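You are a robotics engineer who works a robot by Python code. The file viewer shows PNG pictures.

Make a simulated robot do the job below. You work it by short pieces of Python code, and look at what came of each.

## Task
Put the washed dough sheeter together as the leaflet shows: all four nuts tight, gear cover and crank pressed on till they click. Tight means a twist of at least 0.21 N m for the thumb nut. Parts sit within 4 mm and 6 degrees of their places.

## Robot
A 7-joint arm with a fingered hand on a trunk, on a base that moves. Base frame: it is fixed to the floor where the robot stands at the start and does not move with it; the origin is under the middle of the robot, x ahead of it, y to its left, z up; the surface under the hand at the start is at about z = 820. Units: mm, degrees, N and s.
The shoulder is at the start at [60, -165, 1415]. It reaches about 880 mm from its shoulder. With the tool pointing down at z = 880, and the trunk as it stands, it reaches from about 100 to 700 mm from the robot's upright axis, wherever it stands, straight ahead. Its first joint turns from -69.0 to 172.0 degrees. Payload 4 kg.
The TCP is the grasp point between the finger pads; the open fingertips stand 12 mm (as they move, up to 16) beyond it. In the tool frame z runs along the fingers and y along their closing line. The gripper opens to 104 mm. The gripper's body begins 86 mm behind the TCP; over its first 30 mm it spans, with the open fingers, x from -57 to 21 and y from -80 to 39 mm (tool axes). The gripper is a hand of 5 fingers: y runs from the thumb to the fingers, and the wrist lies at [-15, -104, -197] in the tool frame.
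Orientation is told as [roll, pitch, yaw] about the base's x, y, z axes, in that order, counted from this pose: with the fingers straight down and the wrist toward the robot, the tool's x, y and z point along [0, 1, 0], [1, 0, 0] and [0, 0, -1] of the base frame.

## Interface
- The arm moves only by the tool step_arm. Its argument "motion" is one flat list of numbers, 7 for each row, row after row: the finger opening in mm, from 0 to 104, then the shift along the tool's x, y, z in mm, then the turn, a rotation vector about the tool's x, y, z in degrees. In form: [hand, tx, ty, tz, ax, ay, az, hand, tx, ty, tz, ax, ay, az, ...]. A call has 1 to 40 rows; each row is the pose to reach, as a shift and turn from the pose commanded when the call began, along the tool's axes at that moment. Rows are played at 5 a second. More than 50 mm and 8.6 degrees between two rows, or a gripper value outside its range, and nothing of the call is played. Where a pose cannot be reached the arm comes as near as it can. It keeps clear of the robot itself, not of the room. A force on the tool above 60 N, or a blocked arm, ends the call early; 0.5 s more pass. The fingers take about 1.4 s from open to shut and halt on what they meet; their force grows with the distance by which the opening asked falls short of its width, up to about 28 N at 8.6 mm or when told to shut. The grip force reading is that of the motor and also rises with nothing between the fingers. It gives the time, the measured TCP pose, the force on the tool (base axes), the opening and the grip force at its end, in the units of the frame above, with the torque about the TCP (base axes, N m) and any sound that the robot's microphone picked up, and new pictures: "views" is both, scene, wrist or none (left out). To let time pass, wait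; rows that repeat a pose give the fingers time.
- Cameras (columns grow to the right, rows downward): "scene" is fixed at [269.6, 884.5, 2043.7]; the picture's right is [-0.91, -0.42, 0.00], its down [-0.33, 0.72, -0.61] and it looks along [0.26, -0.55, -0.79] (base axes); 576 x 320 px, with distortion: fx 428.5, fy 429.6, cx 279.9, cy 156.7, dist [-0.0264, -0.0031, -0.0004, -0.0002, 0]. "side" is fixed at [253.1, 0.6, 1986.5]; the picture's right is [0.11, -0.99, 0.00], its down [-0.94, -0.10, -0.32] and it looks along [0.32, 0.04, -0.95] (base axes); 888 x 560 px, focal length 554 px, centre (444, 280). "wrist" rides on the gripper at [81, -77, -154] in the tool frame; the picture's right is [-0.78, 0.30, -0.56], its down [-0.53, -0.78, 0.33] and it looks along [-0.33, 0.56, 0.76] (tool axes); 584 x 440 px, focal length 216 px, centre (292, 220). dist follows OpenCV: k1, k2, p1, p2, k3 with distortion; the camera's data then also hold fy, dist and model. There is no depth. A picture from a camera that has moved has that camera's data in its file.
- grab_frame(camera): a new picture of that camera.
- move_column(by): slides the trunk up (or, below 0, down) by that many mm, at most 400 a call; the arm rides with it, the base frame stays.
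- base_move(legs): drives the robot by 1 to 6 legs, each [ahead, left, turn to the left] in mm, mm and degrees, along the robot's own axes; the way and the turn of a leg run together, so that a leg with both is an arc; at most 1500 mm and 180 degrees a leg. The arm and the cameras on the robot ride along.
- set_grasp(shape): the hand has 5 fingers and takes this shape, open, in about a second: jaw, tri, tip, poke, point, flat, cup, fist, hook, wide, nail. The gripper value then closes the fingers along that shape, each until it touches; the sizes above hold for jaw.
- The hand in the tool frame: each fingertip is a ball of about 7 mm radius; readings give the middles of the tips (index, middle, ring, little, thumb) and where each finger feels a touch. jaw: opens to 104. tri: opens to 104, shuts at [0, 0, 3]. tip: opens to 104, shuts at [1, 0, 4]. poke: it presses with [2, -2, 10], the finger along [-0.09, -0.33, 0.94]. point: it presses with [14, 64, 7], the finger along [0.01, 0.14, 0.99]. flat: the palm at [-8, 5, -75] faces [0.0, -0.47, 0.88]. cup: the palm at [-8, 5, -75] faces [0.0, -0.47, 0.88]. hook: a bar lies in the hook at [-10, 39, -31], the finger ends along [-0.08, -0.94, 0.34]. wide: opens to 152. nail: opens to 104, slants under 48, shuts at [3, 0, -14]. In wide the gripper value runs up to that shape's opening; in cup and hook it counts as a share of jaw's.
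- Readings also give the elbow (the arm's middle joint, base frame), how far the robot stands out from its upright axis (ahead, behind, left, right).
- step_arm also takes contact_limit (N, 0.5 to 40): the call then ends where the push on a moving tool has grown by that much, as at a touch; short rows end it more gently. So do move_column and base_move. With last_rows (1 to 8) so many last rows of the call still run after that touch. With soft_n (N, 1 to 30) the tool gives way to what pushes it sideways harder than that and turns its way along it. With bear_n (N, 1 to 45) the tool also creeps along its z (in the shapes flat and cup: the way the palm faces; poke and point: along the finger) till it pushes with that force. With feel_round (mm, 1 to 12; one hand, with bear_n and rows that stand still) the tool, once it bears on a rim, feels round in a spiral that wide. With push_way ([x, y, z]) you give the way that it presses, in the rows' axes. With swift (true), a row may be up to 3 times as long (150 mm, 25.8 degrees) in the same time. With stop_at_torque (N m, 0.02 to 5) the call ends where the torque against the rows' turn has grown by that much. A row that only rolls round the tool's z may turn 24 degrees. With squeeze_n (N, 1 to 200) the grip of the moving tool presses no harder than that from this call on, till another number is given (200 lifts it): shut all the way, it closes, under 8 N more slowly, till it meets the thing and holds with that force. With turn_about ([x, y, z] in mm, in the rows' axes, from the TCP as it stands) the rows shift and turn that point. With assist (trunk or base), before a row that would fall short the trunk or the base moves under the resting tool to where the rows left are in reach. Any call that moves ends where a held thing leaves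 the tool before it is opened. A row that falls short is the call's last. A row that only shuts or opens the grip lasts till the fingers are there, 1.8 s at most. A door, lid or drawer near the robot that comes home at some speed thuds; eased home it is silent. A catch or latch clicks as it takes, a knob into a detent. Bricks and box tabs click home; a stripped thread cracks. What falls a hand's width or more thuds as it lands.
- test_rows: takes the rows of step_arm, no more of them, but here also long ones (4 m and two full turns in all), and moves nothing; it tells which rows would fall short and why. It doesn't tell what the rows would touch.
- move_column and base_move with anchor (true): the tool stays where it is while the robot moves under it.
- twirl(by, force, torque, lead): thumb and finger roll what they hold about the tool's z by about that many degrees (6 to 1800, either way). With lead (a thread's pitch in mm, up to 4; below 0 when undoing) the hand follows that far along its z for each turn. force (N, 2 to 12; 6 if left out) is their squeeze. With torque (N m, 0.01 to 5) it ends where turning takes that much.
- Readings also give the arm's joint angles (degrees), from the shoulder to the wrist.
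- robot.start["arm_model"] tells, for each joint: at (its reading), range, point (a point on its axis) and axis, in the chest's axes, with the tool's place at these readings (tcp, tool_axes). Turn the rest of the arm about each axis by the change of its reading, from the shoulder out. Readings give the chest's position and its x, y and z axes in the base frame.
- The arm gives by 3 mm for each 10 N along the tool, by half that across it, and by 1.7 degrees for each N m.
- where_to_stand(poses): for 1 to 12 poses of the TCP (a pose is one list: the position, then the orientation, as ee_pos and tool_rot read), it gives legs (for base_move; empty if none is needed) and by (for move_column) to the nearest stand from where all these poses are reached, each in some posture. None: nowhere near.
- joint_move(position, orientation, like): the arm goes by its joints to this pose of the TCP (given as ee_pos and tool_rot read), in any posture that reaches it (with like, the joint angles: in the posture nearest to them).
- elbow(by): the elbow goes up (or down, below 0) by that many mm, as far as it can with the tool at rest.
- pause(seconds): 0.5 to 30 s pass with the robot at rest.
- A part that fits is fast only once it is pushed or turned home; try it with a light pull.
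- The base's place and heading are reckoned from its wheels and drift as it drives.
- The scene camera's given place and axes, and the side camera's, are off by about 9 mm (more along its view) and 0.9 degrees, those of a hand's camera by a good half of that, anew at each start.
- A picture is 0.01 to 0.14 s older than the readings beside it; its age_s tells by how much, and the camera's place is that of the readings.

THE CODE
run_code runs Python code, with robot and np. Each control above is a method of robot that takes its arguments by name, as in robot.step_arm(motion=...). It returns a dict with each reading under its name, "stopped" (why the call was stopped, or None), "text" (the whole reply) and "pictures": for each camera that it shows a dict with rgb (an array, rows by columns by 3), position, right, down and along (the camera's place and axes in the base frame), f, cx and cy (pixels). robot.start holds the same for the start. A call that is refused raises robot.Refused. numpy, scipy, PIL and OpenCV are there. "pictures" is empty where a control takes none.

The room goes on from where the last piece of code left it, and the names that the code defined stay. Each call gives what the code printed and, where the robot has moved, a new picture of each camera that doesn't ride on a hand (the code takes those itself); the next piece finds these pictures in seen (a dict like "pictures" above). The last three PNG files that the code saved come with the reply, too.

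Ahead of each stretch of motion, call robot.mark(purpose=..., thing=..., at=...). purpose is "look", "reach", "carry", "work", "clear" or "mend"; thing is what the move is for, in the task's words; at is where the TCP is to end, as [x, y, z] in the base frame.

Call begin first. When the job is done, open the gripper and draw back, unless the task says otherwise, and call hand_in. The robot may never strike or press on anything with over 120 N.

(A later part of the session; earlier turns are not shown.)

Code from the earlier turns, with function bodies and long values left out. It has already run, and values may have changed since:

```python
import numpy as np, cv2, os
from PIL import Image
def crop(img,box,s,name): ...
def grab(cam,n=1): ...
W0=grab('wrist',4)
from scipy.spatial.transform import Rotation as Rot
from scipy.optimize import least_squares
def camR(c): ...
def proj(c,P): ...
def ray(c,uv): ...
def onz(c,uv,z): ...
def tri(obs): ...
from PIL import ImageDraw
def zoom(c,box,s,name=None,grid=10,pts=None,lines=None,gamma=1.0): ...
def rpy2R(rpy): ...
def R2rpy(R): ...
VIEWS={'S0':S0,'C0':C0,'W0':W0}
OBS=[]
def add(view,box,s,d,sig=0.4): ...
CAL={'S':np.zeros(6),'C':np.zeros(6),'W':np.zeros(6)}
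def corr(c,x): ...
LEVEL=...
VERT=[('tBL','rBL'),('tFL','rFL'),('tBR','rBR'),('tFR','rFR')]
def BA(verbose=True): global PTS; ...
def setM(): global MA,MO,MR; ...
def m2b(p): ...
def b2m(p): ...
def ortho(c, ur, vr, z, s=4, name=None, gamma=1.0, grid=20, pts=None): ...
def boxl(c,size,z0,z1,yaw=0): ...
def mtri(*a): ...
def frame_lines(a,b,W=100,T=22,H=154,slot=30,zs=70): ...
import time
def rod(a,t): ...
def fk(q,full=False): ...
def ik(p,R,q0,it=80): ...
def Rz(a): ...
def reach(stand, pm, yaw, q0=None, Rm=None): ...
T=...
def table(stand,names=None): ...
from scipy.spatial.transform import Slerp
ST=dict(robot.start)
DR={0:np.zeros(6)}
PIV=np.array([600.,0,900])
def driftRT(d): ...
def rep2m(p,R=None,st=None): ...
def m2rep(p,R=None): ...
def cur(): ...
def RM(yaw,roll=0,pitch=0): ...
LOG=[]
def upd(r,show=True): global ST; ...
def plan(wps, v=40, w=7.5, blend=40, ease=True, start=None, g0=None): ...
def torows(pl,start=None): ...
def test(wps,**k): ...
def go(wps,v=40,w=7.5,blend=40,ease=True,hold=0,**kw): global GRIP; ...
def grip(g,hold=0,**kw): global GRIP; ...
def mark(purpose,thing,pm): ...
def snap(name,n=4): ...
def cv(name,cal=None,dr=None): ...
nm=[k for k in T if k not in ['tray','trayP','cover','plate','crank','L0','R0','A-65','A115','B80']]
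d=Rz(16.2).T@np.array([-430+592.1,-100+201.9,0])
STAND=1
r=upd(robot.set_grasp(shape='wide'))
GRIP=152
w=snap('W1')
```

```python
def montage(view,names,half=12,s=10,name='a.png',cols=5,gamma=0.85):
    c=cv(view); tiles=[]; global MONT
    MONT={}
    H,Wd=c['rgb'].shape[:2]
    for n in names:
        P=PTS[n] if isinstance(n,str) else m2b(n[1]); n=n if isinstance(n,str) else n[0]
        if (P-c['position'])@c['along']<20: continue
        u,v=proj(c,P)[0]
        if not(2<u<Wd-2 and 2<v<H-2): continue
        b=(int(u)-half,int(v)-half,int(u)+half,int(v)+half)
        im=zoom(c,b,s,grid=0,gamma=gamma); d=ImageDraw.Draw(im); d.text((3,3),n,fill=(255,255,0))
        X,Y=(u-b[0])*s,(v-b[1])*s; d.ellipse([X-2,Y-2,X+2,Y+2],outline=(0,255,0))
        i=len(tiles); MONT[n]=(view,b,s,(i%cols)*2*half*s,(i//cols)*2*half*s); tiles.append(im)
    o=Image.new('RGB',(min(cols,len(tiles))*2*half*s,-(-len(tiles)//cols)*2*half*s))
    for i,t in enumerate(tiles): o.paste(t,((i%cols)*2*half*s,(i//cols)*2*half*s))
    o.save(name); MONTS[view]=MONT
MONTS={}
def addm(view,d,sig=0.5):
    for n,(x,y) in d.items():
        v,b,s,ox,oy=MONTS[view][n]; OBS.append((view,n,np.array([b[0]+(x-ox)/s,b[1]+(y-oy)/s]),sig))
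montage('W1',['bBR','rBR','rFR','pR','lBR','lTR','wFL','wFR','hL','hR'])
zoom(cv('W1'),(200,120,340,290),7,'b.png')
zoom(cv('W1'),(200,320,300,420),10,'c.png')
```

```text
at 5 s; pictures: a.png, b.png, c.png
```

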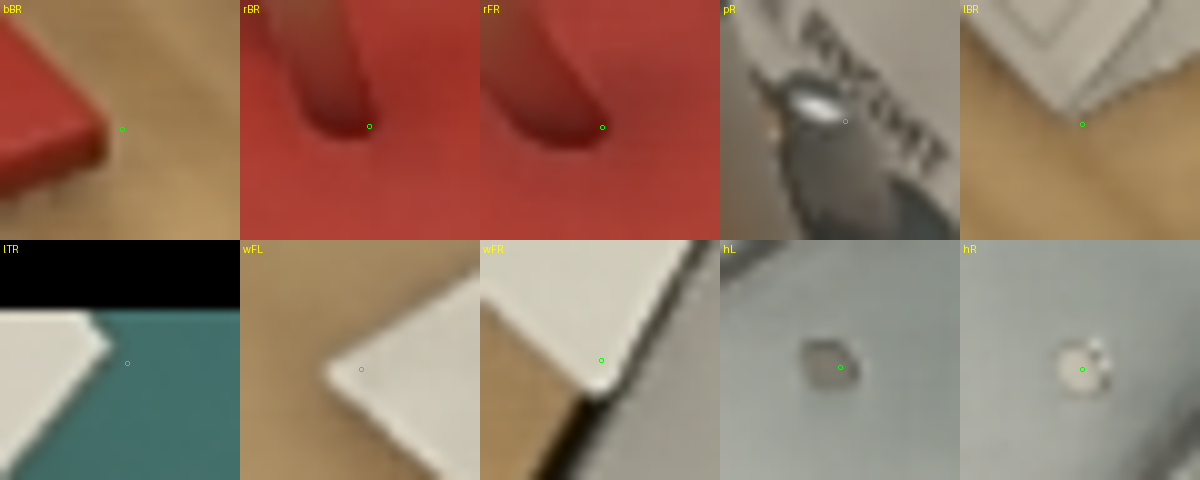

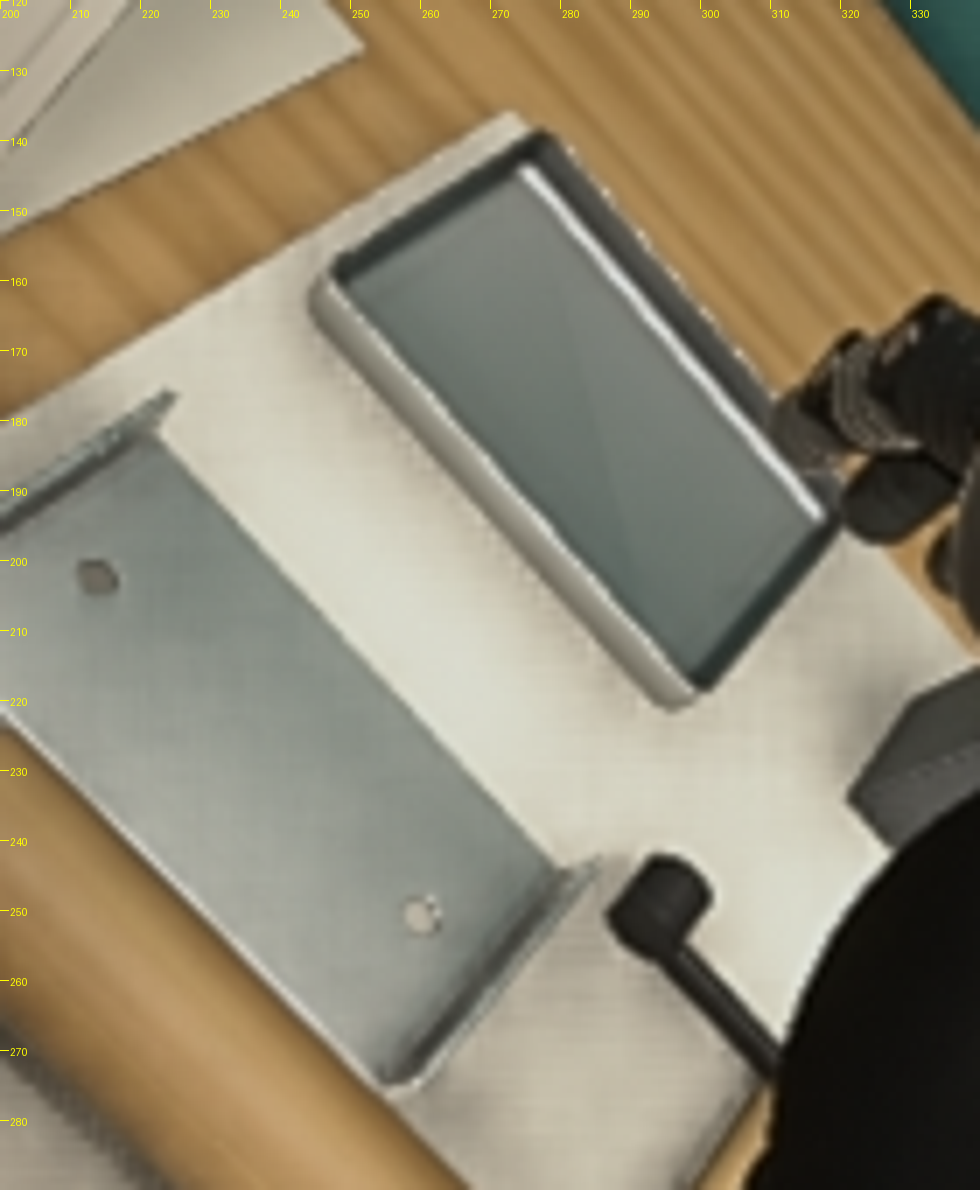

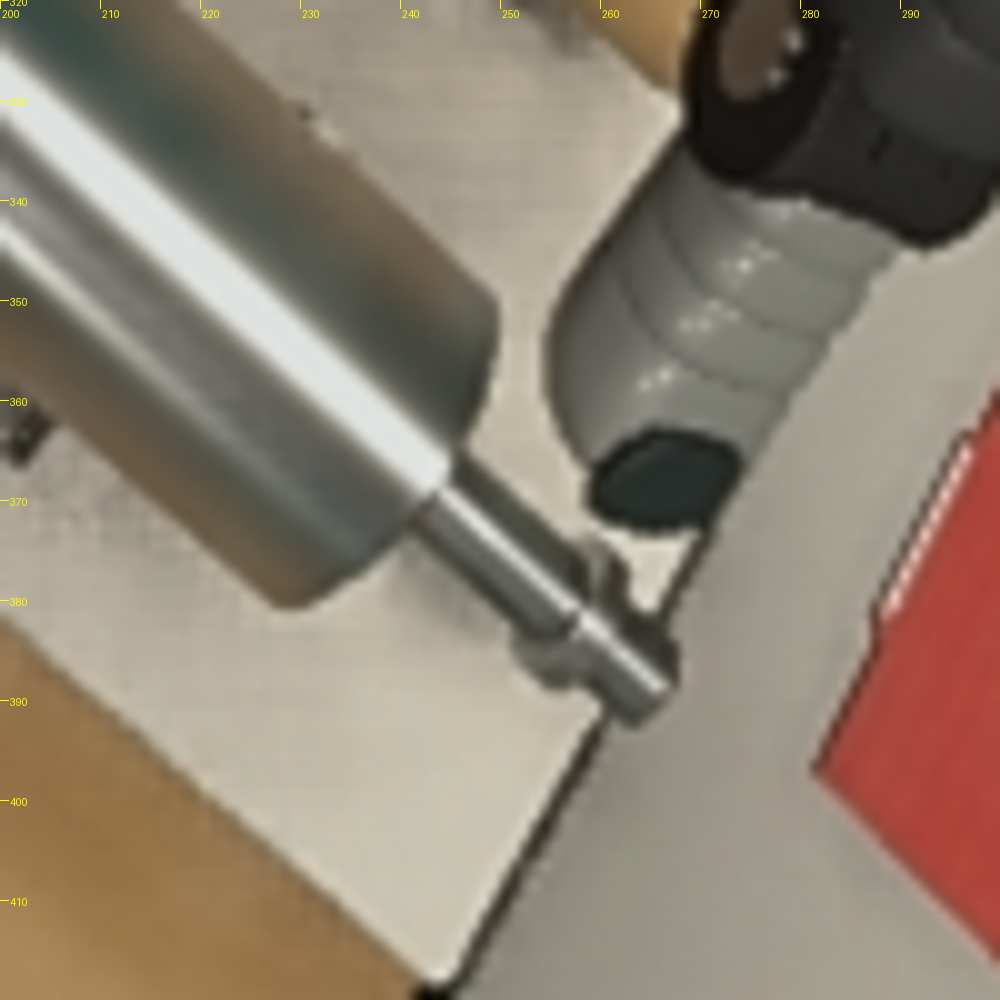

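```python
addm('W1',dict(bBR=(108,122),rBR=(341,112),rFR=(559,116),pR=(817,96),lBR=(1069,124),lTR=(113,344),wFL=(317,372),hL=(830,366),hR=(1085,368)),0.6)
addm('W1',dict(wFR=(599,408)),1.0)
add('W1',(200,120),7,dict(wBL=(511,108),lS=(366,46),fBL=(176,392),fBR=(602,856)),0.5)
add('W0',(120,95),5,dict(wBL=(738,56),fBL=(554,166),fBR=(781,428)),0.5); add('W0',(0,0),5,dict(lS=(1257,492)),0.5)
add('S0',(535,185),5.5,dict(wBL=(377,53),fBL=(296,461),fBR=(708,617)),0.5)
LEVEL[0].append('wBL')
VN={}
def cvx(name,cal,dr,vn):
    c=VIEWS[name]
    if name[0]!='W': return corr(c,cal[name[0]])
    d=corr(c,cal['W']+vn)
    Rd,t=driftRT(dr[c['stand']]); d['position']=Rd@d['position']+t
    for k in('right','down','along'): d[k]=Rd@d[k]
    return d
def cv(name): return cvx(name,CAL,DR,VN.get(name,np.zeros(6)))
TIPOBS=[]   # (view, tip index, uv, sigma)
for o in [o for o in OBS if o[1].startswith('f0')]: TIPOBS.append((o[0],'imrlt'.index(o[1][2]),o[2],o[3]))
OBS=[o for o in OBS if not o[1].startswith('f0')]; KNOWN={}
for k in('S0','C0','W0'): VIEWS[k].update(tp=W0['tp'],tR=W0['tR'],tips=np.array(robot.start['fingertips']))
def tipsw(name,dr=None):
    c=VIEWS[name]; Rd,t=driftRT((dr or DR)[c['stand']]); return (c['tp']+c['tips']@c['tR'].T)@Rd.T+t
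def BA(verbose=True,only=None):
    global PTS
    from collections import Counter
    cnt=Counter(o[1] for o in OBS); names=sorted(n for n in cnt if cnt[n]>1); ix={n:i for i,n in enumerate(names)}
    P0=np.array([PTS[n] if n in PTS else tri([(cv(v),uv) for v,k,uv,s in OBS if k==n])[0] for n in names])
    byv={}
    for v,k,uv,s in OBS:
        if k in ix: byv.setdefault(v,[]).append((ix[k],uv,s))
    byv={v:(np.array([a[0] for a in l]),np.array([a[1] for a in l]),np.array([a[2] for a in l])[:,None]) for v,l in byv.items()}
    wv=[v for v in byv if v[0]=='W']; sts=[s for s in DR if s>0]
    n1=18+6*len(sts); n2=n1+6*len(wv)
    def unpack(x):
        return {'S':x[:6],'C':x[6:12],'W':x[12:18]},{0:np.zeros(6),**{s:x[18+6*i:24+6*i] for i,s in enumerate(sts)}},{v:x[n1+6*i:n1+6*i+6] for i,v in enumerate(wv)},x[n2:].reshape(-1,3)
    def res(x):
        cal,dr,vn,P=unpack(x); r=[]; cams={}
        for v,(i,uv,s) in byv.items():
            cams[v]=c=cvx(v,cal,dr,vn.get(v,0)); r.append(((proj(c,P[i])-uv)/s).ravel())
        for v,i,uv,s in TIPOBS:
            c=cams[v] if v in cams else cvx(v,cal,dr,0); r.append((proj(c,tipsw(v,dr)[i])[0]-uv)/s)
        r.append(x[:6]/[6,6,9,.6,.6,.6]); r.append(x[6:12]/[6,6,9,.6,.6,.6]); r.append(x[12:18]/[4,4,6,.4,.4,.4])
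        for s in sts: r.append(dr[s]/[10,10,0.2,.02,.02,1])
        for v in wv: r.append(vn[v]/[.7,.7,.7,.07,.07,.07])
        for g in LEVEL:
            z=P[[ix[n] for n in g if n in ix],2]; r.append((z-z.mean())/0.3)
        for a,b in VERT: r.append((P[ix[a],:2]-P[ix[b],:2])/0.3)
        return np.concatenate(r)
    x0=np.concatenate([CAL['S'],CAL['C'],CAL['W']]+[DR[s] for s in sts]+[VN.get(v,np.zeros(6)) for v in wv]+[P0.ravel()])
    s=least_squares(res,x0,loss='soft_l1',f_scale=1.5,max_nfev=25)
    cal,dr,vn,P=unpack(s.x); CAL.update(cal); DR.update(dr); VN.update(vn); PTS={n:P[i] for n,i in ix.items()}; setM()
    sd=np.sqrt(np.diag(np.linalg.inv(s.jac.T@s.jac)))
    print('cost',round(s.cost,1),len(s.fun),'MO',np.round(MO,1),round(MA,2)); print({k:np.round(v,2).tolist() for k,v in CAL.items()},'sdW',np.round(sd[12:18],2)); print('DR',{k:np.round(v,2).tolist() for k,v in DR.items()}); print('VN',{k:np.round(v,1).tolist() for k,v in VN.items()})
    if verbose:
        for n in names:
            e=[(v,np.round(proj(cv(v),PTS[n])[0]-uv,1).tolist()) for v,k,uv,s_ in OBS if k==n and v[0]=='W']
            if only is None or any(v in only for v,_ in e): print(n,np.round(b2m(PTS[n]),1),e)
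t0=time.time(); BA(only=['W1']); print(time.time()-t0)
zoom(cv('S1'),(630,250,740,390),8,'a.png',pts=tipsw('S1'))
zoom(cv('C1'),(315,5,400,70),12,'b.png',pts=tipsw('C1'))
zoom(cv('W1'),(240,150,380,385),5,'c.png',pts=tipsw('W1'),gamma=0.6)
```

```text
cost 27.8 321 MO [625.4  29.8   0. ] -16.42
{'S': [-5.11, 5.29, 1.68, -0.04, -0.59, -0.19], 'C': [4.18, -3.14, 4.27, 0.45, -0.72, -0.54], 'W': [1.78, 3.94, -8.89, 0.22, 0.21, 0.25]} sdW [1.24 1.35 2.27 0.22 0.2  0.22]
DR {0: [0.0, 0.0, 0.0, 0.0, 0.0, 0.0], 1: [0.72, -1.43, -0.03, 0.0, -0.0, 0.04]}
VN {'W0': [0.3, -0.0, -0.4, 0.0, 0.0, 0.0], 'W1': [-0.2, 0.1, 0.3, -0.0, -0.0, -0.0]}
bBR [  83.8 -135.6  831.2] [('W0', [0.2, -0.4]), ('W1', [-0.2, -0.1])]
fBL [ 154.  -275.4  847.7] [('W1', [-0.2, -0.2]), ('W0', [-0.1, 0.2])]
fBR [ 152.3 -442.6  849.1] [('W1', [0.0, 0.2]), ('W0', [0.1, -0.1])]
hL [ 111.4 -299.   828.2] [('W0', [0.1, -0.1]), ('W1', [0.0, -0.0])]
hR [ 110.2 -419.   828.8] [('W0', [0.2, 0.0]), ('W1', [-0.6, 0.2])]
lBR [ 132.4 -210.3  819.9] [('W0', [-0.6, -0.1]), ('W1', [0.1, -0.3])]
lS [ 326.5 -209.7  817.7] [('W1', [0.1, -0.0]), ('W0', [-0.2, 0.0])]
lTR [ 281.  -210.8 1083.8] [('W1', [0.2, -0.1])]
pR [ 69.7 -60.  936.7] [('W0', [0.4, 0.1]), ('W1', [-0.2, 0.0])]
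rBR [  36.2 -110.6  831.3] [('W0', [-0.2, 0.3]), ('W1', [0.1, 0.3])]
rFR [ -36.2 -110.3  831.3] [('W0', [0.0, 0.2]), ('W1', [0.2, 0.1])]
wBL [ 354.7 -253.7  823.8] [('W1', [-0.0, 0.2]), ('W0', [-0.1, 0.2])]
wFL [ -86.1 -252.7  823.8] [('W0', [-0.3, 0.1]), ('W1', [0.2, 0.1])]
wFR [ -87.3 -561.7  823.8] [('W0', [0.1, 0.3]), ('W1', [-0.6, -1.1])]
2.487684726715088
at 5 s; pictures: a.png, b.png, c.png
```

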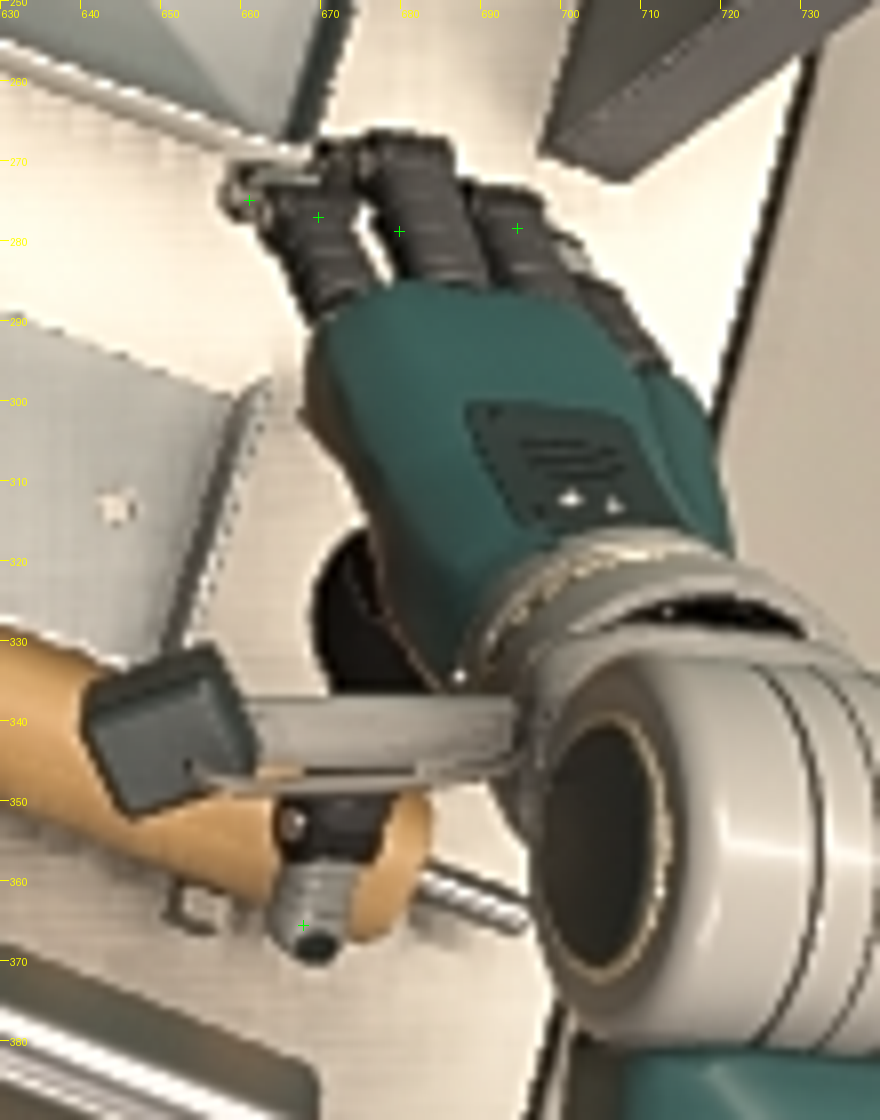

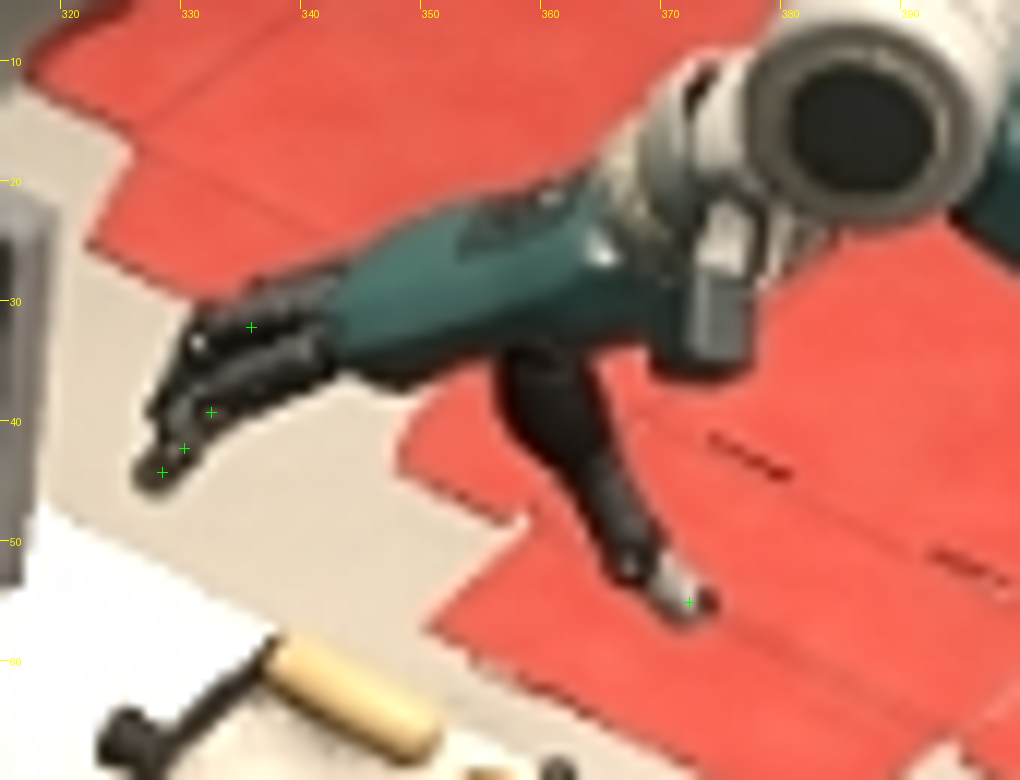

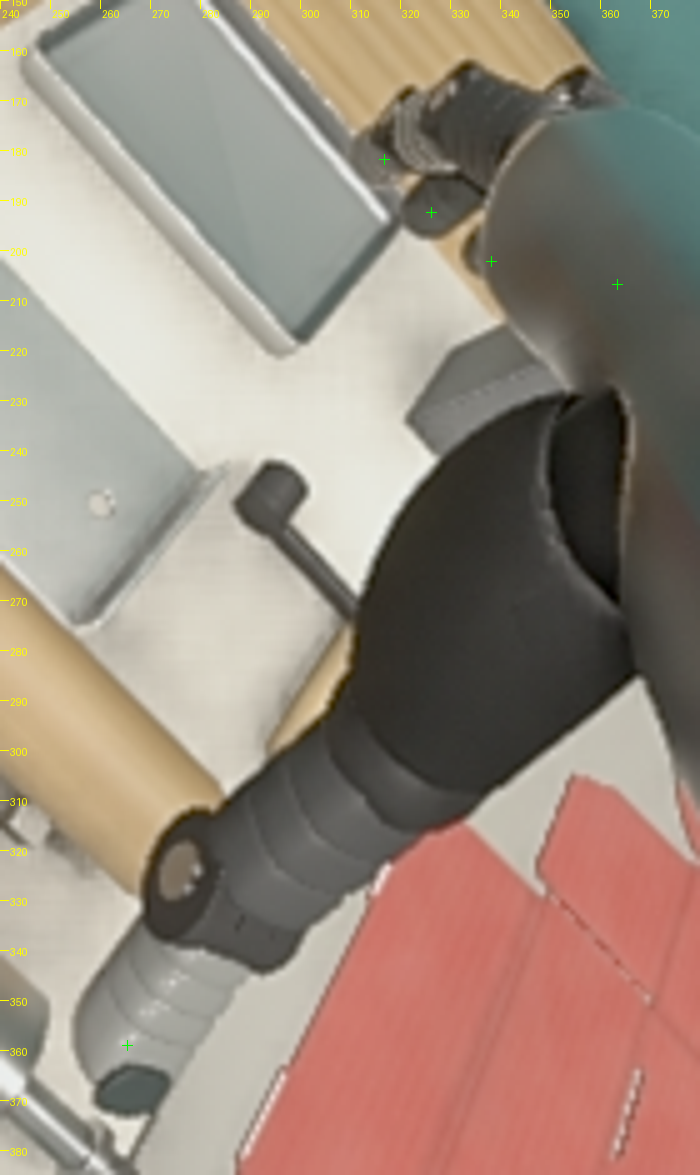

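```python
def addtip(view,box,s,d,sig):
    for k,(x,y) in d.items(): TIPOBS.append((view,'imrlt'.index(k),np.array([box[0]+x/s,box[1]+y/s]),sig))
addtip('S1',(630,250),8,dict(i=(245,195),t=(308,925)),1.0)
addtip('C1',(315,5),12,dict(i=(155,470),t=(686,603)),0.7)
addtip('W1',(240,150),5,dict(i=(382,162),m=(433,207),t=(128,1045)),1.3)
BA(False)
mark('reach','tray',(281,-345,836))
go([((200,-360,990),RM(0),145),((281,-345,885),RM(0),138)],blend=60)
print(ST['fingertips'])
w=snap('W2'); snap('S2');snap('C2'); print(w['tR'].T@(w['position']-w['tp']))
zoom(cv('W2'),(0,0,584,440),2.2,'a.png',grid=20,pts=list(PTS.values()),lines=boxl((281,-353),(120,170),824,845))
```

```text
cost 29.1 335 MO [625.3  29.    0. ] -16.47
{'S': [-4.71, 5.5, 2.92, -0.04, -0.61, -0.24], 'C': [4.03, -3.7, 6.31, 0.45, -0.74, -0.59], 'W': [1.77, 3.87, -8.89, 0.28, 0.2, 0.22]} sdW [0.96 1.13 1.37 0.2  0.18 0.19]
DR {0: [0.0, 0.0, 0.0, 0.0, 0.0, 0.0], 1: [0.71, -1.59, -0.03, 0.0, -0.0, 0.08]}
VN {'W0': [0.3, -0.1, -0.4, 0.0, 0.0, 0.0], 'W1': [-0.2, 0.2, 0.3, -0.0, 0.0, -0.0]}
t 7.7 stop None | M [ 278.5 -343.2  887.8] [ 0.1 -0.   0.1] F [-0.2 -0.2  0.4] T [-0.01 -0.01  0.01] gap 140.8 gf 0.0 q [ 24  38 -10  67  30 -54  13] elb [-147 -404 1102] {"joints allow a turn about the tool's z of": [100.0, -60.0]}
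[[6.4, 75.0, -8.1], [-11.0, 75.5, -6.9], [-27.0, 76.7, -10.7], [-44.4, 73.0, -32.7], [-0.2, -77.1, -9.1]]
[  80.59632908  -76.28422336 -152.45956515]
at 8 s; pictures: scene, side, a.png
```

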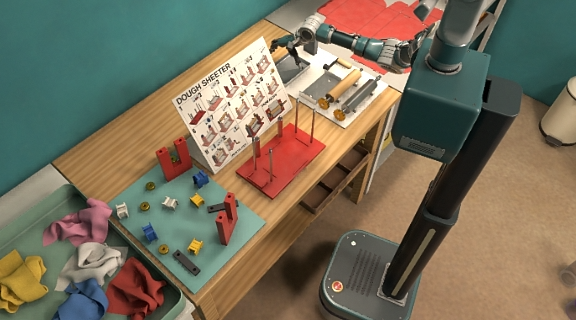

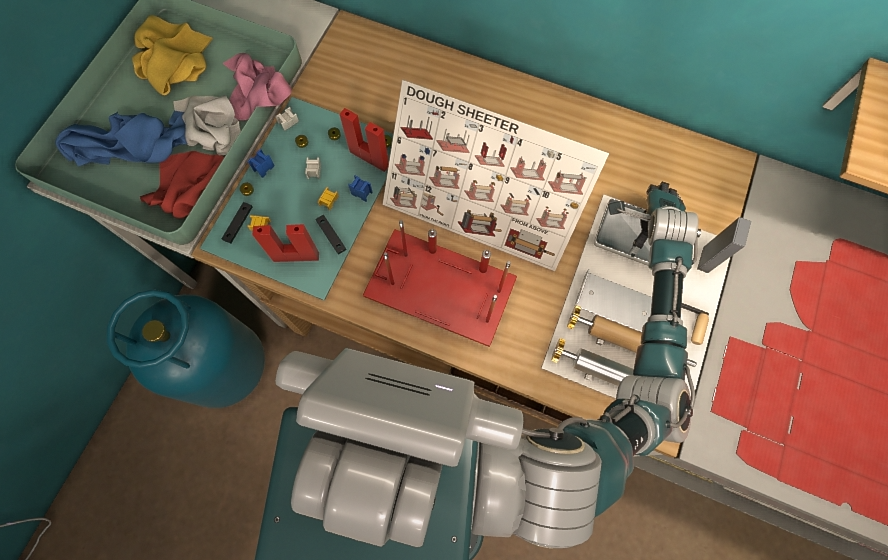

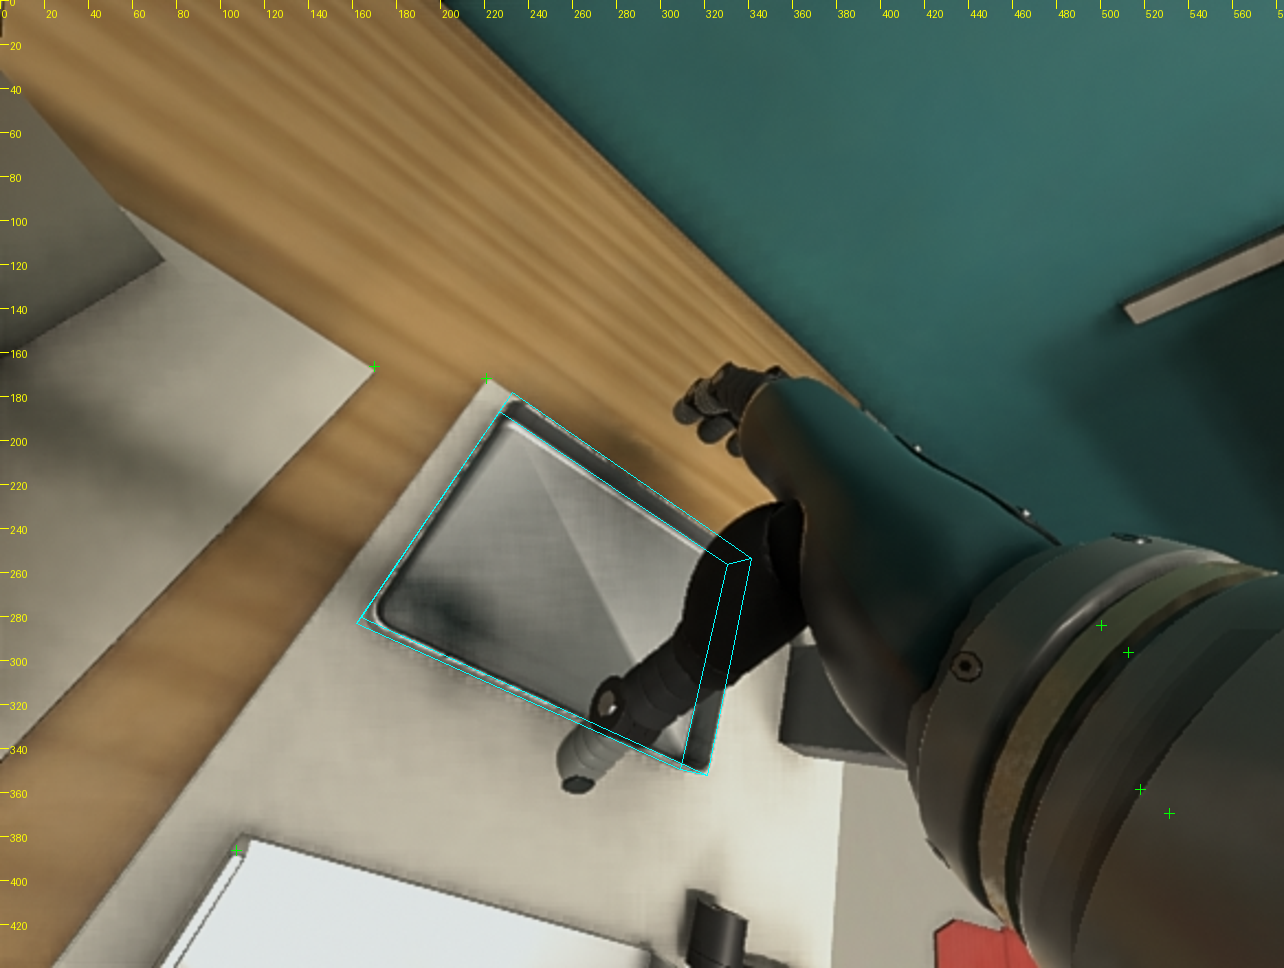

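```python
zoom(cv('W2'),(150,160,340,360),6,'a.png',pts=list(PTS.values()),lines=boxl((281,-353),(120,170),824,845)[1:2])
montage('W2',['wBL','lS','fBL'],name='b.png')
zoom(cv('W2'),(60,360,380,440),4,'c.png')
```

```text
at 8 s; pictures: a.png, b.png, c.png
```

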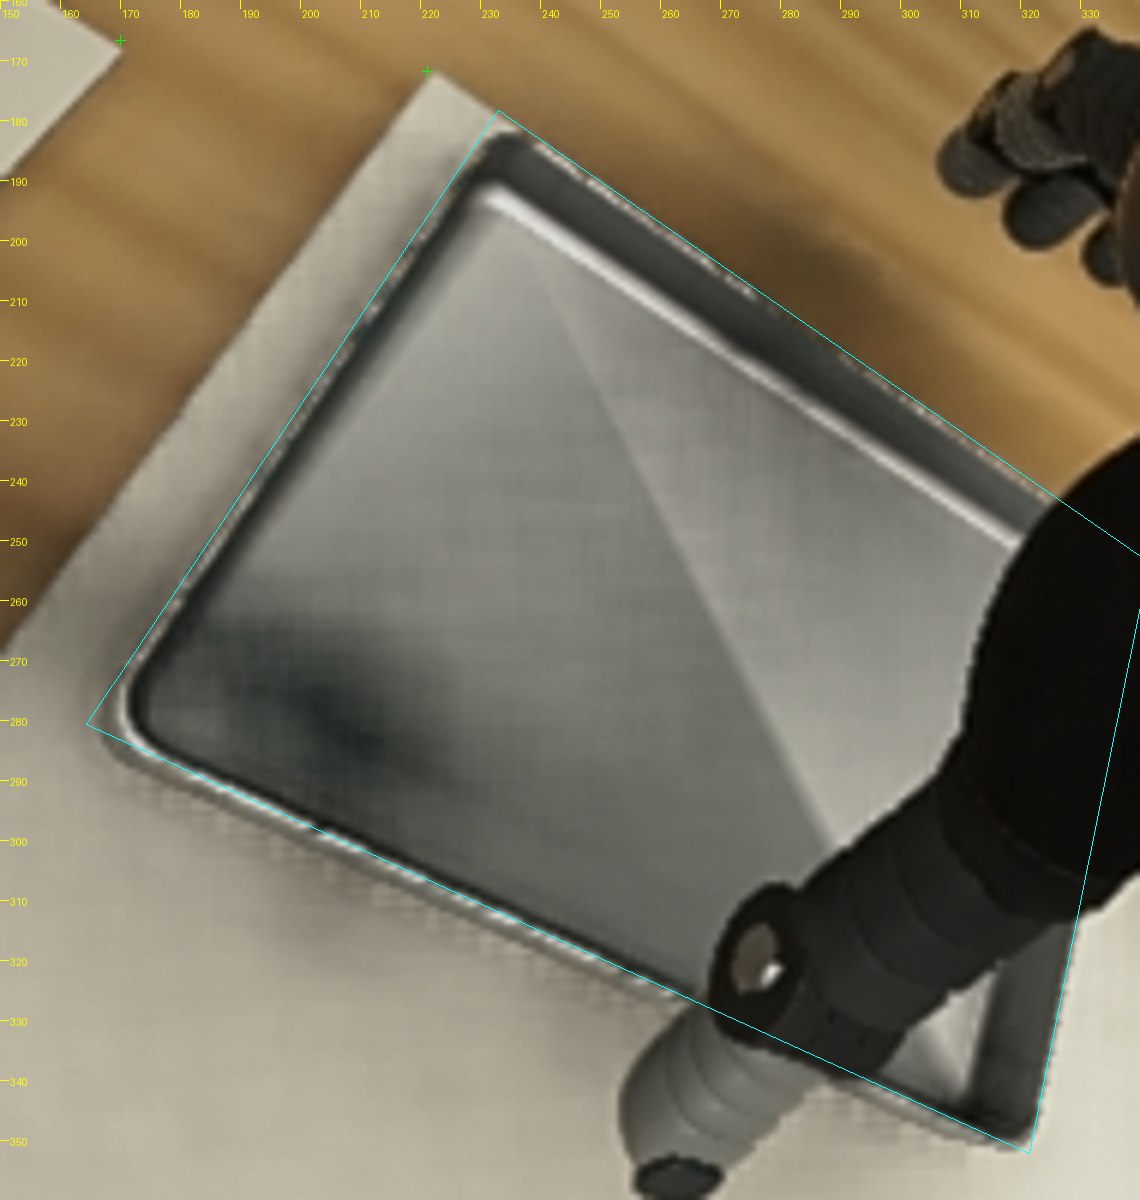

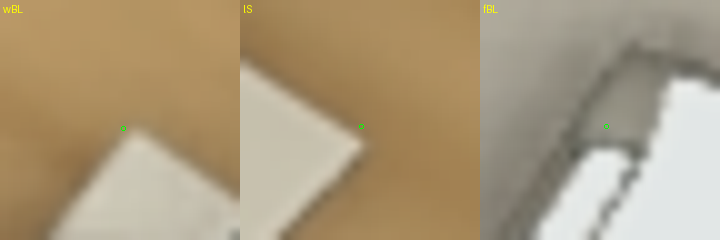

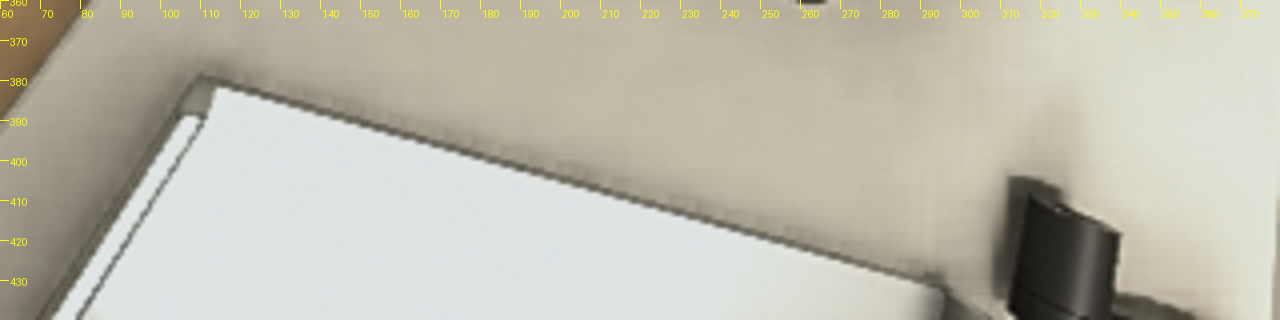

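```python
addm('W2',dict(wBL=(136,127),lS=(366,146),fBL=(607,143)),0.6)
BA(False)
SAMP=[(VIEWS[k]['tp'],VIEWS[k]['tR'],VIEWS[k]['position'],camR(VIEWS[k])) for k in('W0','W1','W2')]
_upd=upd
def campose():
    c=robot.grab_frame(camera='wrist')['pictures']['wrist']
    SAMP.append((np.array(ST['ee_pos']),rpy2R(ST['tool_rot']),c['position'],camR(c)))
    return fromcam(c['position'],camR(c))
def fromcam(pos,Rc):
    off=np.array([81,-77,-154.]); Rct=Rot.from_matrix([s[3]@s[1] for s in SAMP]).mean().as_matrix()
    R=Rc.T@Rct; return rep2m(pos-R@off,R)
a=fromcam(*SAMP[-1][2:]); print('cam-derived',np.round(a[0],2),np.round(R2rpy(a[1]),2),'read',cur()[0])
p0=cur()[0]; tgt=np.array([280.7,-345,835.5])+ (p0-a[0])*0.5
print('commanded delta',tgt-p0)
go([(tgt,RM(0),138)],v=20)
b=campose(); print('cam-derived',np.round(b[0],2),np.round(R2rpy(b[1]),2),'delta',b[0]-a[0])
grip(100,squeeze_n=15); print(ST['text'])
b=campose(); print('cam-derived',np.round(b[0],2),np.round(R2rpy(b[1]),2))
snap('W3')
zoom(cv('W3'),(100,120,400,420),4,'a.png',lines=boxl((281,-353.5),(120,170),824,845)[1:2],pts=tipsw('W3'))
```

```text
cost 29.7 347 MO [625.6  28.5   0. ] -16.51
{'S': [-4.81, 5.74, 3.37, -0.07, -0.64, -0.27], 'C': [3.76, -3.78, 7.24, 0.43, -0.75, -0.63], 'W': [1.53, 3.85, -8.89, 0.29, 0.16, 0.18]} sdW [0.84 0.92 1.35 0.16 0.16 0.18]
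DR {0: [0.0, 0.0, 0.0, 0.0, 0.0, 0.0], 1: [0.53, -1.7, -0.03, 0.0, -0.0, 0.11]}
VN {'W0': [0.3, -0.1, -0.4, 0.0, 0.0, 0.0], 'W1': [-0.1, 0.2, 0.3, 0.0, -0.0, -0.0], 'W2': [-0.2, 0.0, 0.0, -0.0, 0.0, 0.0]}
cam-derived [ 279.07 -343.48  886.42] [-0.01 -0.04  0.15] read [ 278.33904907 -342.69568973  887.75475151]
commanded delta [  1.99521992  -1.91459493 -51.58749551]
t 9.1 stop None | M [ 282.2 -343.7  835.6] [ 0.2  0.2 -0.3] F [-0.1 -0.8  0.3] T [0.02 0.02 0.  ] gap 140.8 gf 0.2 q [ 26  34 -12  57  30 -46  10] elb [-139 -383 1095] {'touch': [None, None, None, None, [-0.6, -64.9, -13.4]], "joints allow a turn about the tool's z of": [80.0, -50.0]}
cam-derived [ 282.77 -343.5   833.8 ] [ 0.18  0.22 -0.16] delta [ 3.69972384e+00 -2.50299659e-02 -5.26153241e+01]
t 10.4 stop None | M [ 282.1 -345.   837. ] [ 0.1  0.1 -0.4] F [-0.7 -0.7  3.5] T [ 0.01 -0.06  0.06] gap 121.9 gf 7.3 q [ 26  34 -12  57  30 -46  10] elb [-139 -383 1095] {'mean force': [-0.19, -0.03, 2.24], 'touch': [[7.1, 56.2, -11.3], [-9.6, 65.7, 7.5], [-28.3, 56.6, -5.4], None, [0.5, -63.7, -10.9]], "joints allow a turn about the tool's z of": [80.0, -50.0]}
time_s: 10.4
ee_pos: [796.7, -381.1, 837.0]
tool_rot: [0.1, 0.1, -17.0]
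ft_force: [-0.9, -0.5, 3.5]
mean force: [-0.19, -0.03, 2.24]
torque: [-0.01, -0.06, 0.06]
finger_gap: 121.9
grip_force: 7.3
shape: wide
fingertips: [[5.8, 63.3, 0.1], [-10.8, 63.7, 0.3], [-28.3, 61.2, -0.5], [-43.0, 57.1, -19.1], [0.6, -70.8, -5.3]]
touch: [[7.1, 56.2, -11.3], [-9.6, 65.7, 7.5], [-28.3, 56.6, -5.4], -, [0.5, -63.7, -10.9]]
joint angles: [26.2, 34.0, -11.7, 56.8, 29.8, -45.8, 10.0]
elbow: [382.3, -297.2, 1094.9]
joints allow a turn about the tool's z of: [80.0, -50.0]
trunk travel left (down, up): [-835.0, 75.0]
robot x, y, heading: [181.9, 58.0, 0.1]
stands out: [693.0, 240.0, 240.0, 501.0]
chest position: [181.7, 50.5, 1340.7]
chest axes: [[1.0, -0.0008, -0.0017], [0.0008, 1.0, 0.003], [0.0017, -0.003, 1.0]]
cam-derived [ 283.56 -344.73  836.37] [ 0.09  0.05 -0.31]
at 10 s; pictures: scene, side, a.png
```

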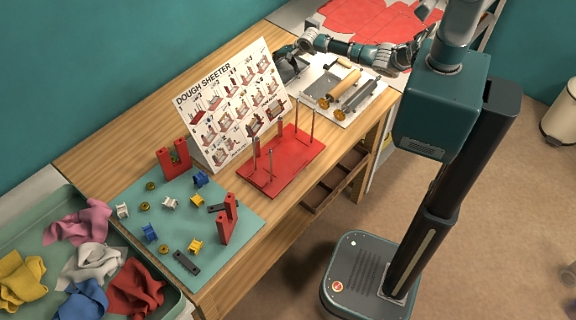

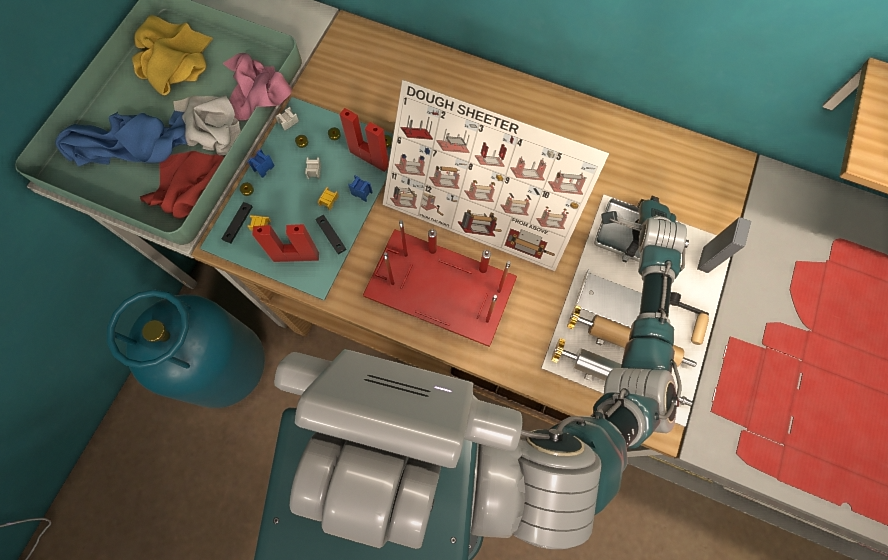

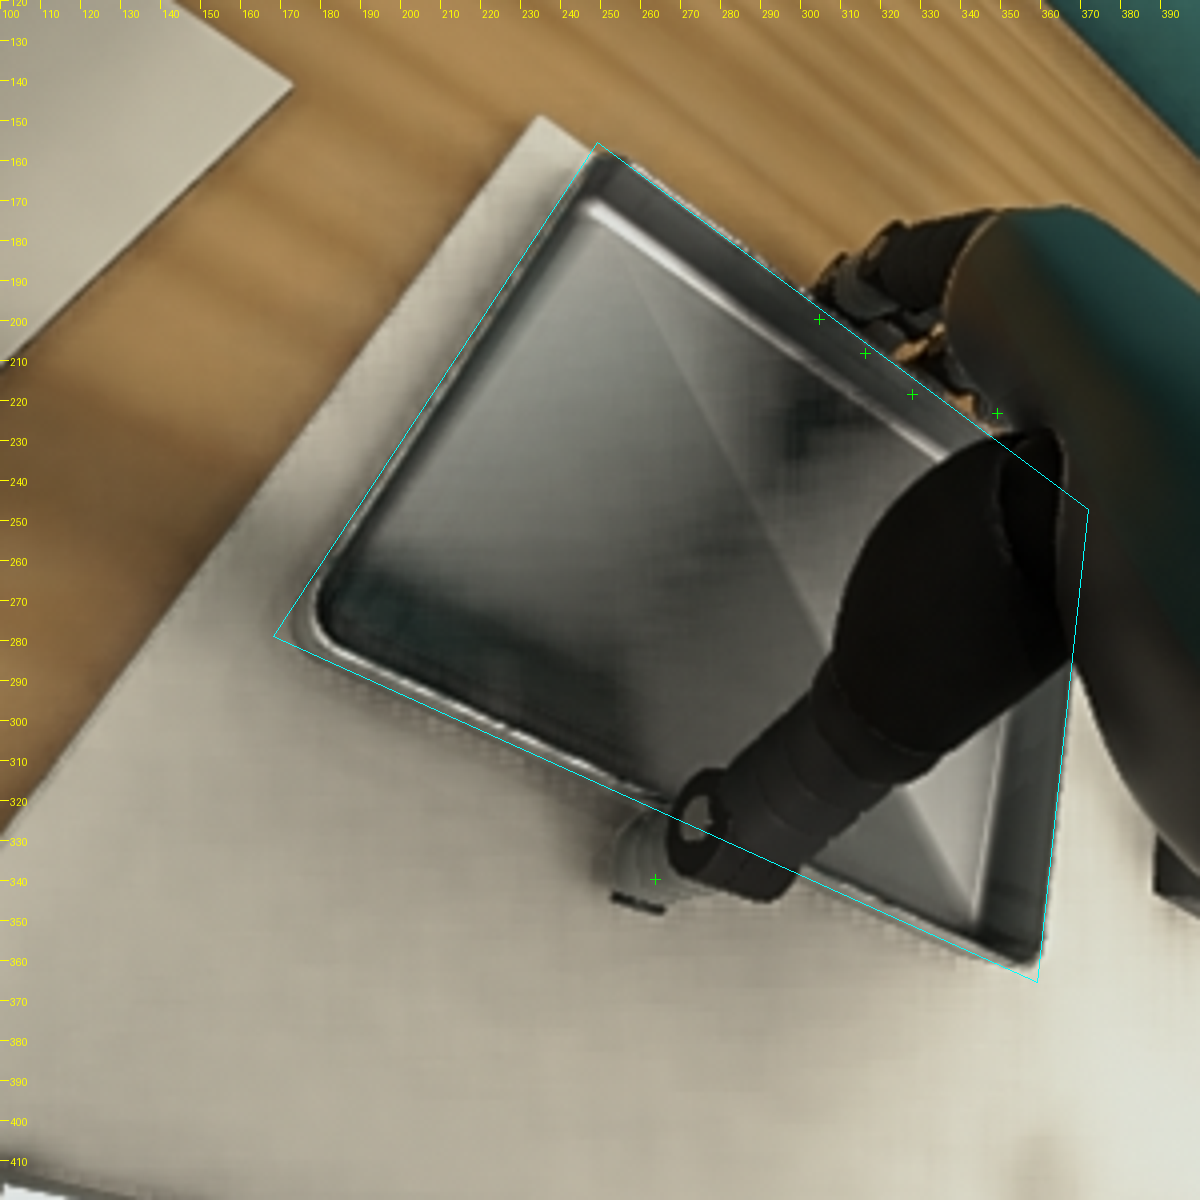

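```python
add('W3',(100,120),4,dict(wBL=(540,113),lS=(294,85)),0.5)
ZP={'wBL':(828.6,0.7)}
import inspect
def BA(verbose=True,only=None):
    global PTS
    from collections import Counter
    cnt=Counter(o[1] for o in OBS); names=sorted(n for n in cnt if cnt[n]>1); ix={n:i for i,n in enumerate(names)}
    P0=np.array([PTS[n] if n in PTS else tri([(cv(v),uv) for v,k,uv,s in OBS if k==n])[0] for n in names])
    byv={}
    for v,k,uv,s in OBS:
        if k in ix: byv.setdefault(v,[]).append((ix[k],uv,s))
    byv={v:(np.array([a[0] for a in l]),np.array([a[1] for a in l]),np.array([a[2] for a in l])[:,None]) for v,l in byv.items()}
    wv=[v for v in byv if v[0]=='W']; sts=[s for s in DR if s>0]
    n1=18+6*len(sts); n2=n1+6*len(wv)
    def unpack(x):
        return {'S':x[:6],'C':x[6:12],'W':x[12:18]},{0:np.zeros(6),**{s:x[18+6*i:24+6*i] for i,s in enumerate(sts)}},{v:x[n1+6*i:n1+6*i+6] for i,v in enumerate(wv)},x[n2:].reshape(-1,3)
    def res(x):
        cal,dr,vn,P=unpack(x); r=[]; cams={}
        for v,(i,uv,s) in byv.items():
            cams[v]=c=cvx(v,cal,dr,vn.get(v,0)); r.append(((proj(c,P[i])-uv)/s).ravel())
        for v,i,uv,s in TIPOBS:
            c=cams[v] if v in cams else cvx(v,cal,dr,0); r.append((proj(c,tipsw(v,dr)[i])[0]-uv)/s)
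        r.append(x[:6]/[6,6,9,.6,.6,.6]); r.append(x[6:12]/[6,6,9,.6,.6,.6]); r.append(x[12:18]/[4,4,6,.4,.4,.4])
        for s in sts: r.append(dr[s]/[10,10,0.5,.05,.05,1])
        for v in wv: r.append(vn[v]/[.8,.8,.8,.1,.1,.1])
        for g in LEVEL:
            z=P[[ix[n] for n in g if n in ix],2]; r.append((z-z.mean())/0.3)
        for a,b in VERT: r.append((P[ix[a],:2]-P[ix[b],:2])/0.3)
        for n,(z,s) in ZP.items(): r.append([(P[ix[n],2]-z)/s])
        return np.concatenate(r)
    x0=np.concatenate([CAL['S'],CAL['C'],CAL['W']]+[DR[s] for s in sts]+[VN.get(v,np.zeros(6)) for v in wv]+[P0.ravel()])
    s=least_squares(res,x0,loss='soft_l1',f_scale=1.5,max_nfev=25)
    cal,dr,vn,P=unpack(s.x); CAL.update(cal); DR.update(dr); VN.update(vn); PTS={n:P[i] for n,i in ix.items()}; setM()
    sd=np.sqrt(np.diag(np.linalg.inv(s.jac.T@s.jac)))
    print('cost',round(s.cost,1),len(s.fun),'MO',np.round(MO,1),round(MA,2)); print({k:np.round(v,2).tolist() for k,v in CAL.items()},'sdW',np.round(sd[12:18],2)); print('DR',{k:np.round(v,2).tolist() for k,v in DR.items()}); print('VN',{k:np.round(v,1).tolist() for k,v in VN.items()})
    if verbose:
        for n in names:
            e=[(v,np.round(proj(cv(v),PTS[n])[0]-uv,1).tolist()) for v,k,uv,s_ in OBS if k==n and v[0]=='W']
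            if only is None or any(v in only for v,_ in e): print(n,np.round(b2m(PTS[n]),1),e)
BA()
print(cur())
c=cv('W3')
for n,xy in dict(left=(450,375),left2=(350,530),front=(400,683),front2=(640,795),front3=(900,905),back=(700,205),right=(1058,750)).items(): print(n,[np.round(b2m(onz(c,[100+xy[0]/4,120+xy[1]/4],z)),1) for z in(848,)])
```

```text
cost 31.7 358 MO [624.2  27.4   0. ] -16.55
{'S': [-3.64, 6.52, 5.42, -0.08, -0.63, -0.3], 'C': [5.16, -5.32, 12.79, 0.4, -0.77, -0.67], 'W': [1.43, 3.98, -9.78, 0.23, 0.14, 0.1]} sdW [0.85 0.89 1.3  0.16 0.16 0.18]
DR {0: [0.0, 0.0, 0.0, 0.0, 0.0, 0.0], 1: [-0.62, -1.86, 0.01, 0.0, 0.0, 0.12]}
VN {'W0': [0.4, -0.2, -0.3, 0.0, 0.0, 0.0], 'W1': [0.1, 0.0, 0.3, -0.0, -0.0, -0.1], 'W2': [0.1, 0.1, 0.1, -0.0, 0.0, 0.0], 'W3': [-0.5, 0.2, -0.1, 0.0, 0.0, 0.0]}
A1 [-74.5 366.1 979.2] []
A2 [-44.5 300.6 979.2] []
B1 [234.1 323.8 979.2] []
B2 [222.1 252.7 979.2] []
K1a [ -1.2 492.6 839.9] []
K1b [-73.2 492.4 840.7] []
K2a [ 38.3 315.5 839.3] []
N1 [ 43.  510.  846.8] []
N2 [204.5 452.  846.8] []
N3 [252.6 390.  846.8] []
N4 [281.4 267.9 846.8] []
bBL [ 83.9 158.9 834.9] []
bBR [  83.3 -134.7  834.8] [('W0', [0.2, -0.3]), ('W1', [-0.2, -0.1])]
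bFL [-84.6 158.4 834.9] []
bFR [ -84.  -134.7  834.8] [('W0', [-0.5, -0.3])]
cBL [ 309.8 -498.8  986.9] [('W0', [-0.0, -0.0])]
cBR [ 309.3 -523.2  986.9] [('W0', [-0.1, -0.1])]
cFL [ 251.6 -498.   986.9] [('W0', [0.6, -0.0])]
cFR [ 250.7 -521.   986.9] [('W0', [0.4, 0.1])]
fBL [ 153.3 -273.3  850.8] [('W1', [-0.2, -0.2]), ('W0', [-0.2, 0.2]), ('W2', [0.1, 0.0])]
fBR [ 151.5 -439.7  852.4] [('W1', [0.1, 0.2]), ('W0', [0.0, -0.1])]
gFL [-123.4  540.2  828.1] []
gFR [-125.   233.8  828.1] []
hL [ 110.7 -297.   831.9] [('W0', [0.1, -0.1]), ('W1', [0.1, -0.1])]
hR [ 109.5 -416.3  832.4] [('W0', [0.2, 0.0]), ('W1', [-0.5, 0.3])]
lBL [133.9 211.1 823.8] []
lBR [ 131.6 -208.9  823.8] [('W0', [-0.7, -0.1]), ('W1', [0.1, -0.3])]
lS [ 320.7 -210.1  825. ] [('W1', [0.3, 0.2]), ('W0', [-0.1, -0.0]), ('W2', [0.0, -0.0]), ('W3', [-0.1, -0.0])]
lTL [ 283.   209.4 1085.9] []
lTR [ 279.1 -209.5 1085.9] [('W1', [0.3, -0.1])]
pL [ 69.2  59.7 939.6] []
pR [ 69.2 -59.6 939.6] [('W0', [0.4, 0.2]), ('W1', [-0.2, -0.0])]
rBL [ 35.7 109.6 834.9] []
rBR [  36.  -109.8  835. ] [('W0', [-0.2, 0.4]), ('W1', [0.1, 0.2])]
rFL [-35.7 110.  834.9] []
rFR [ -36.  -109.7  834.9] [('W0', [0.1, 0.3]), ('W1', [0.1, 0.0])]
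tBL [  35.7  109.6 1009.9] []
tBR [  36.  -109.9 1009.9] []
tFL [ -35.7  110.  1009.9] []
tFR [ -36.  -109.7 1009.9] []
wBL [ 352.7 -252.1  828.2] [('W1', [0.2, 0.1]), ('W0', [0.0, 0.1]), ('W2', [-0.2, -0.0]), ('W3', [-0.0, 0.1])]
wFL [ -85.5 -251.2  828.1] [('W0', [-0.3, -0.1]), ('W1', [0.1, 0.1])]
wFR [ -86.8 -557.7  828.1] [('W0', [0.1, 0.1]), ('W1', [-0.5, -0.6])]
(array([ 282.33051491, -343.7208437 ,  836.98221385]), array([[ 0.0057622 ,  0.99998185, -0.00176117],
       [ 0.99998173, -0.00575897,  0.00183517],
       [ 0.00182499, -0.00177171, -0.99999677]]))
left [array([ 270.9, -267.1,  848. ])]
left2 [array([ 238.7, -267.2,  848. ])]
front [array([ 221.4, -285.8,  848. ])]
front2 [array([ 221.1, -331.1,  848. ])]
front3 [array([ 222.5, -392.6,  848. ])]
back [array([ 341.6, -293.2,  848. ])]
right [array([ 268.5, -431.9,  848. ])]
at 10 s; pictures: none, as the robot has not moved
```

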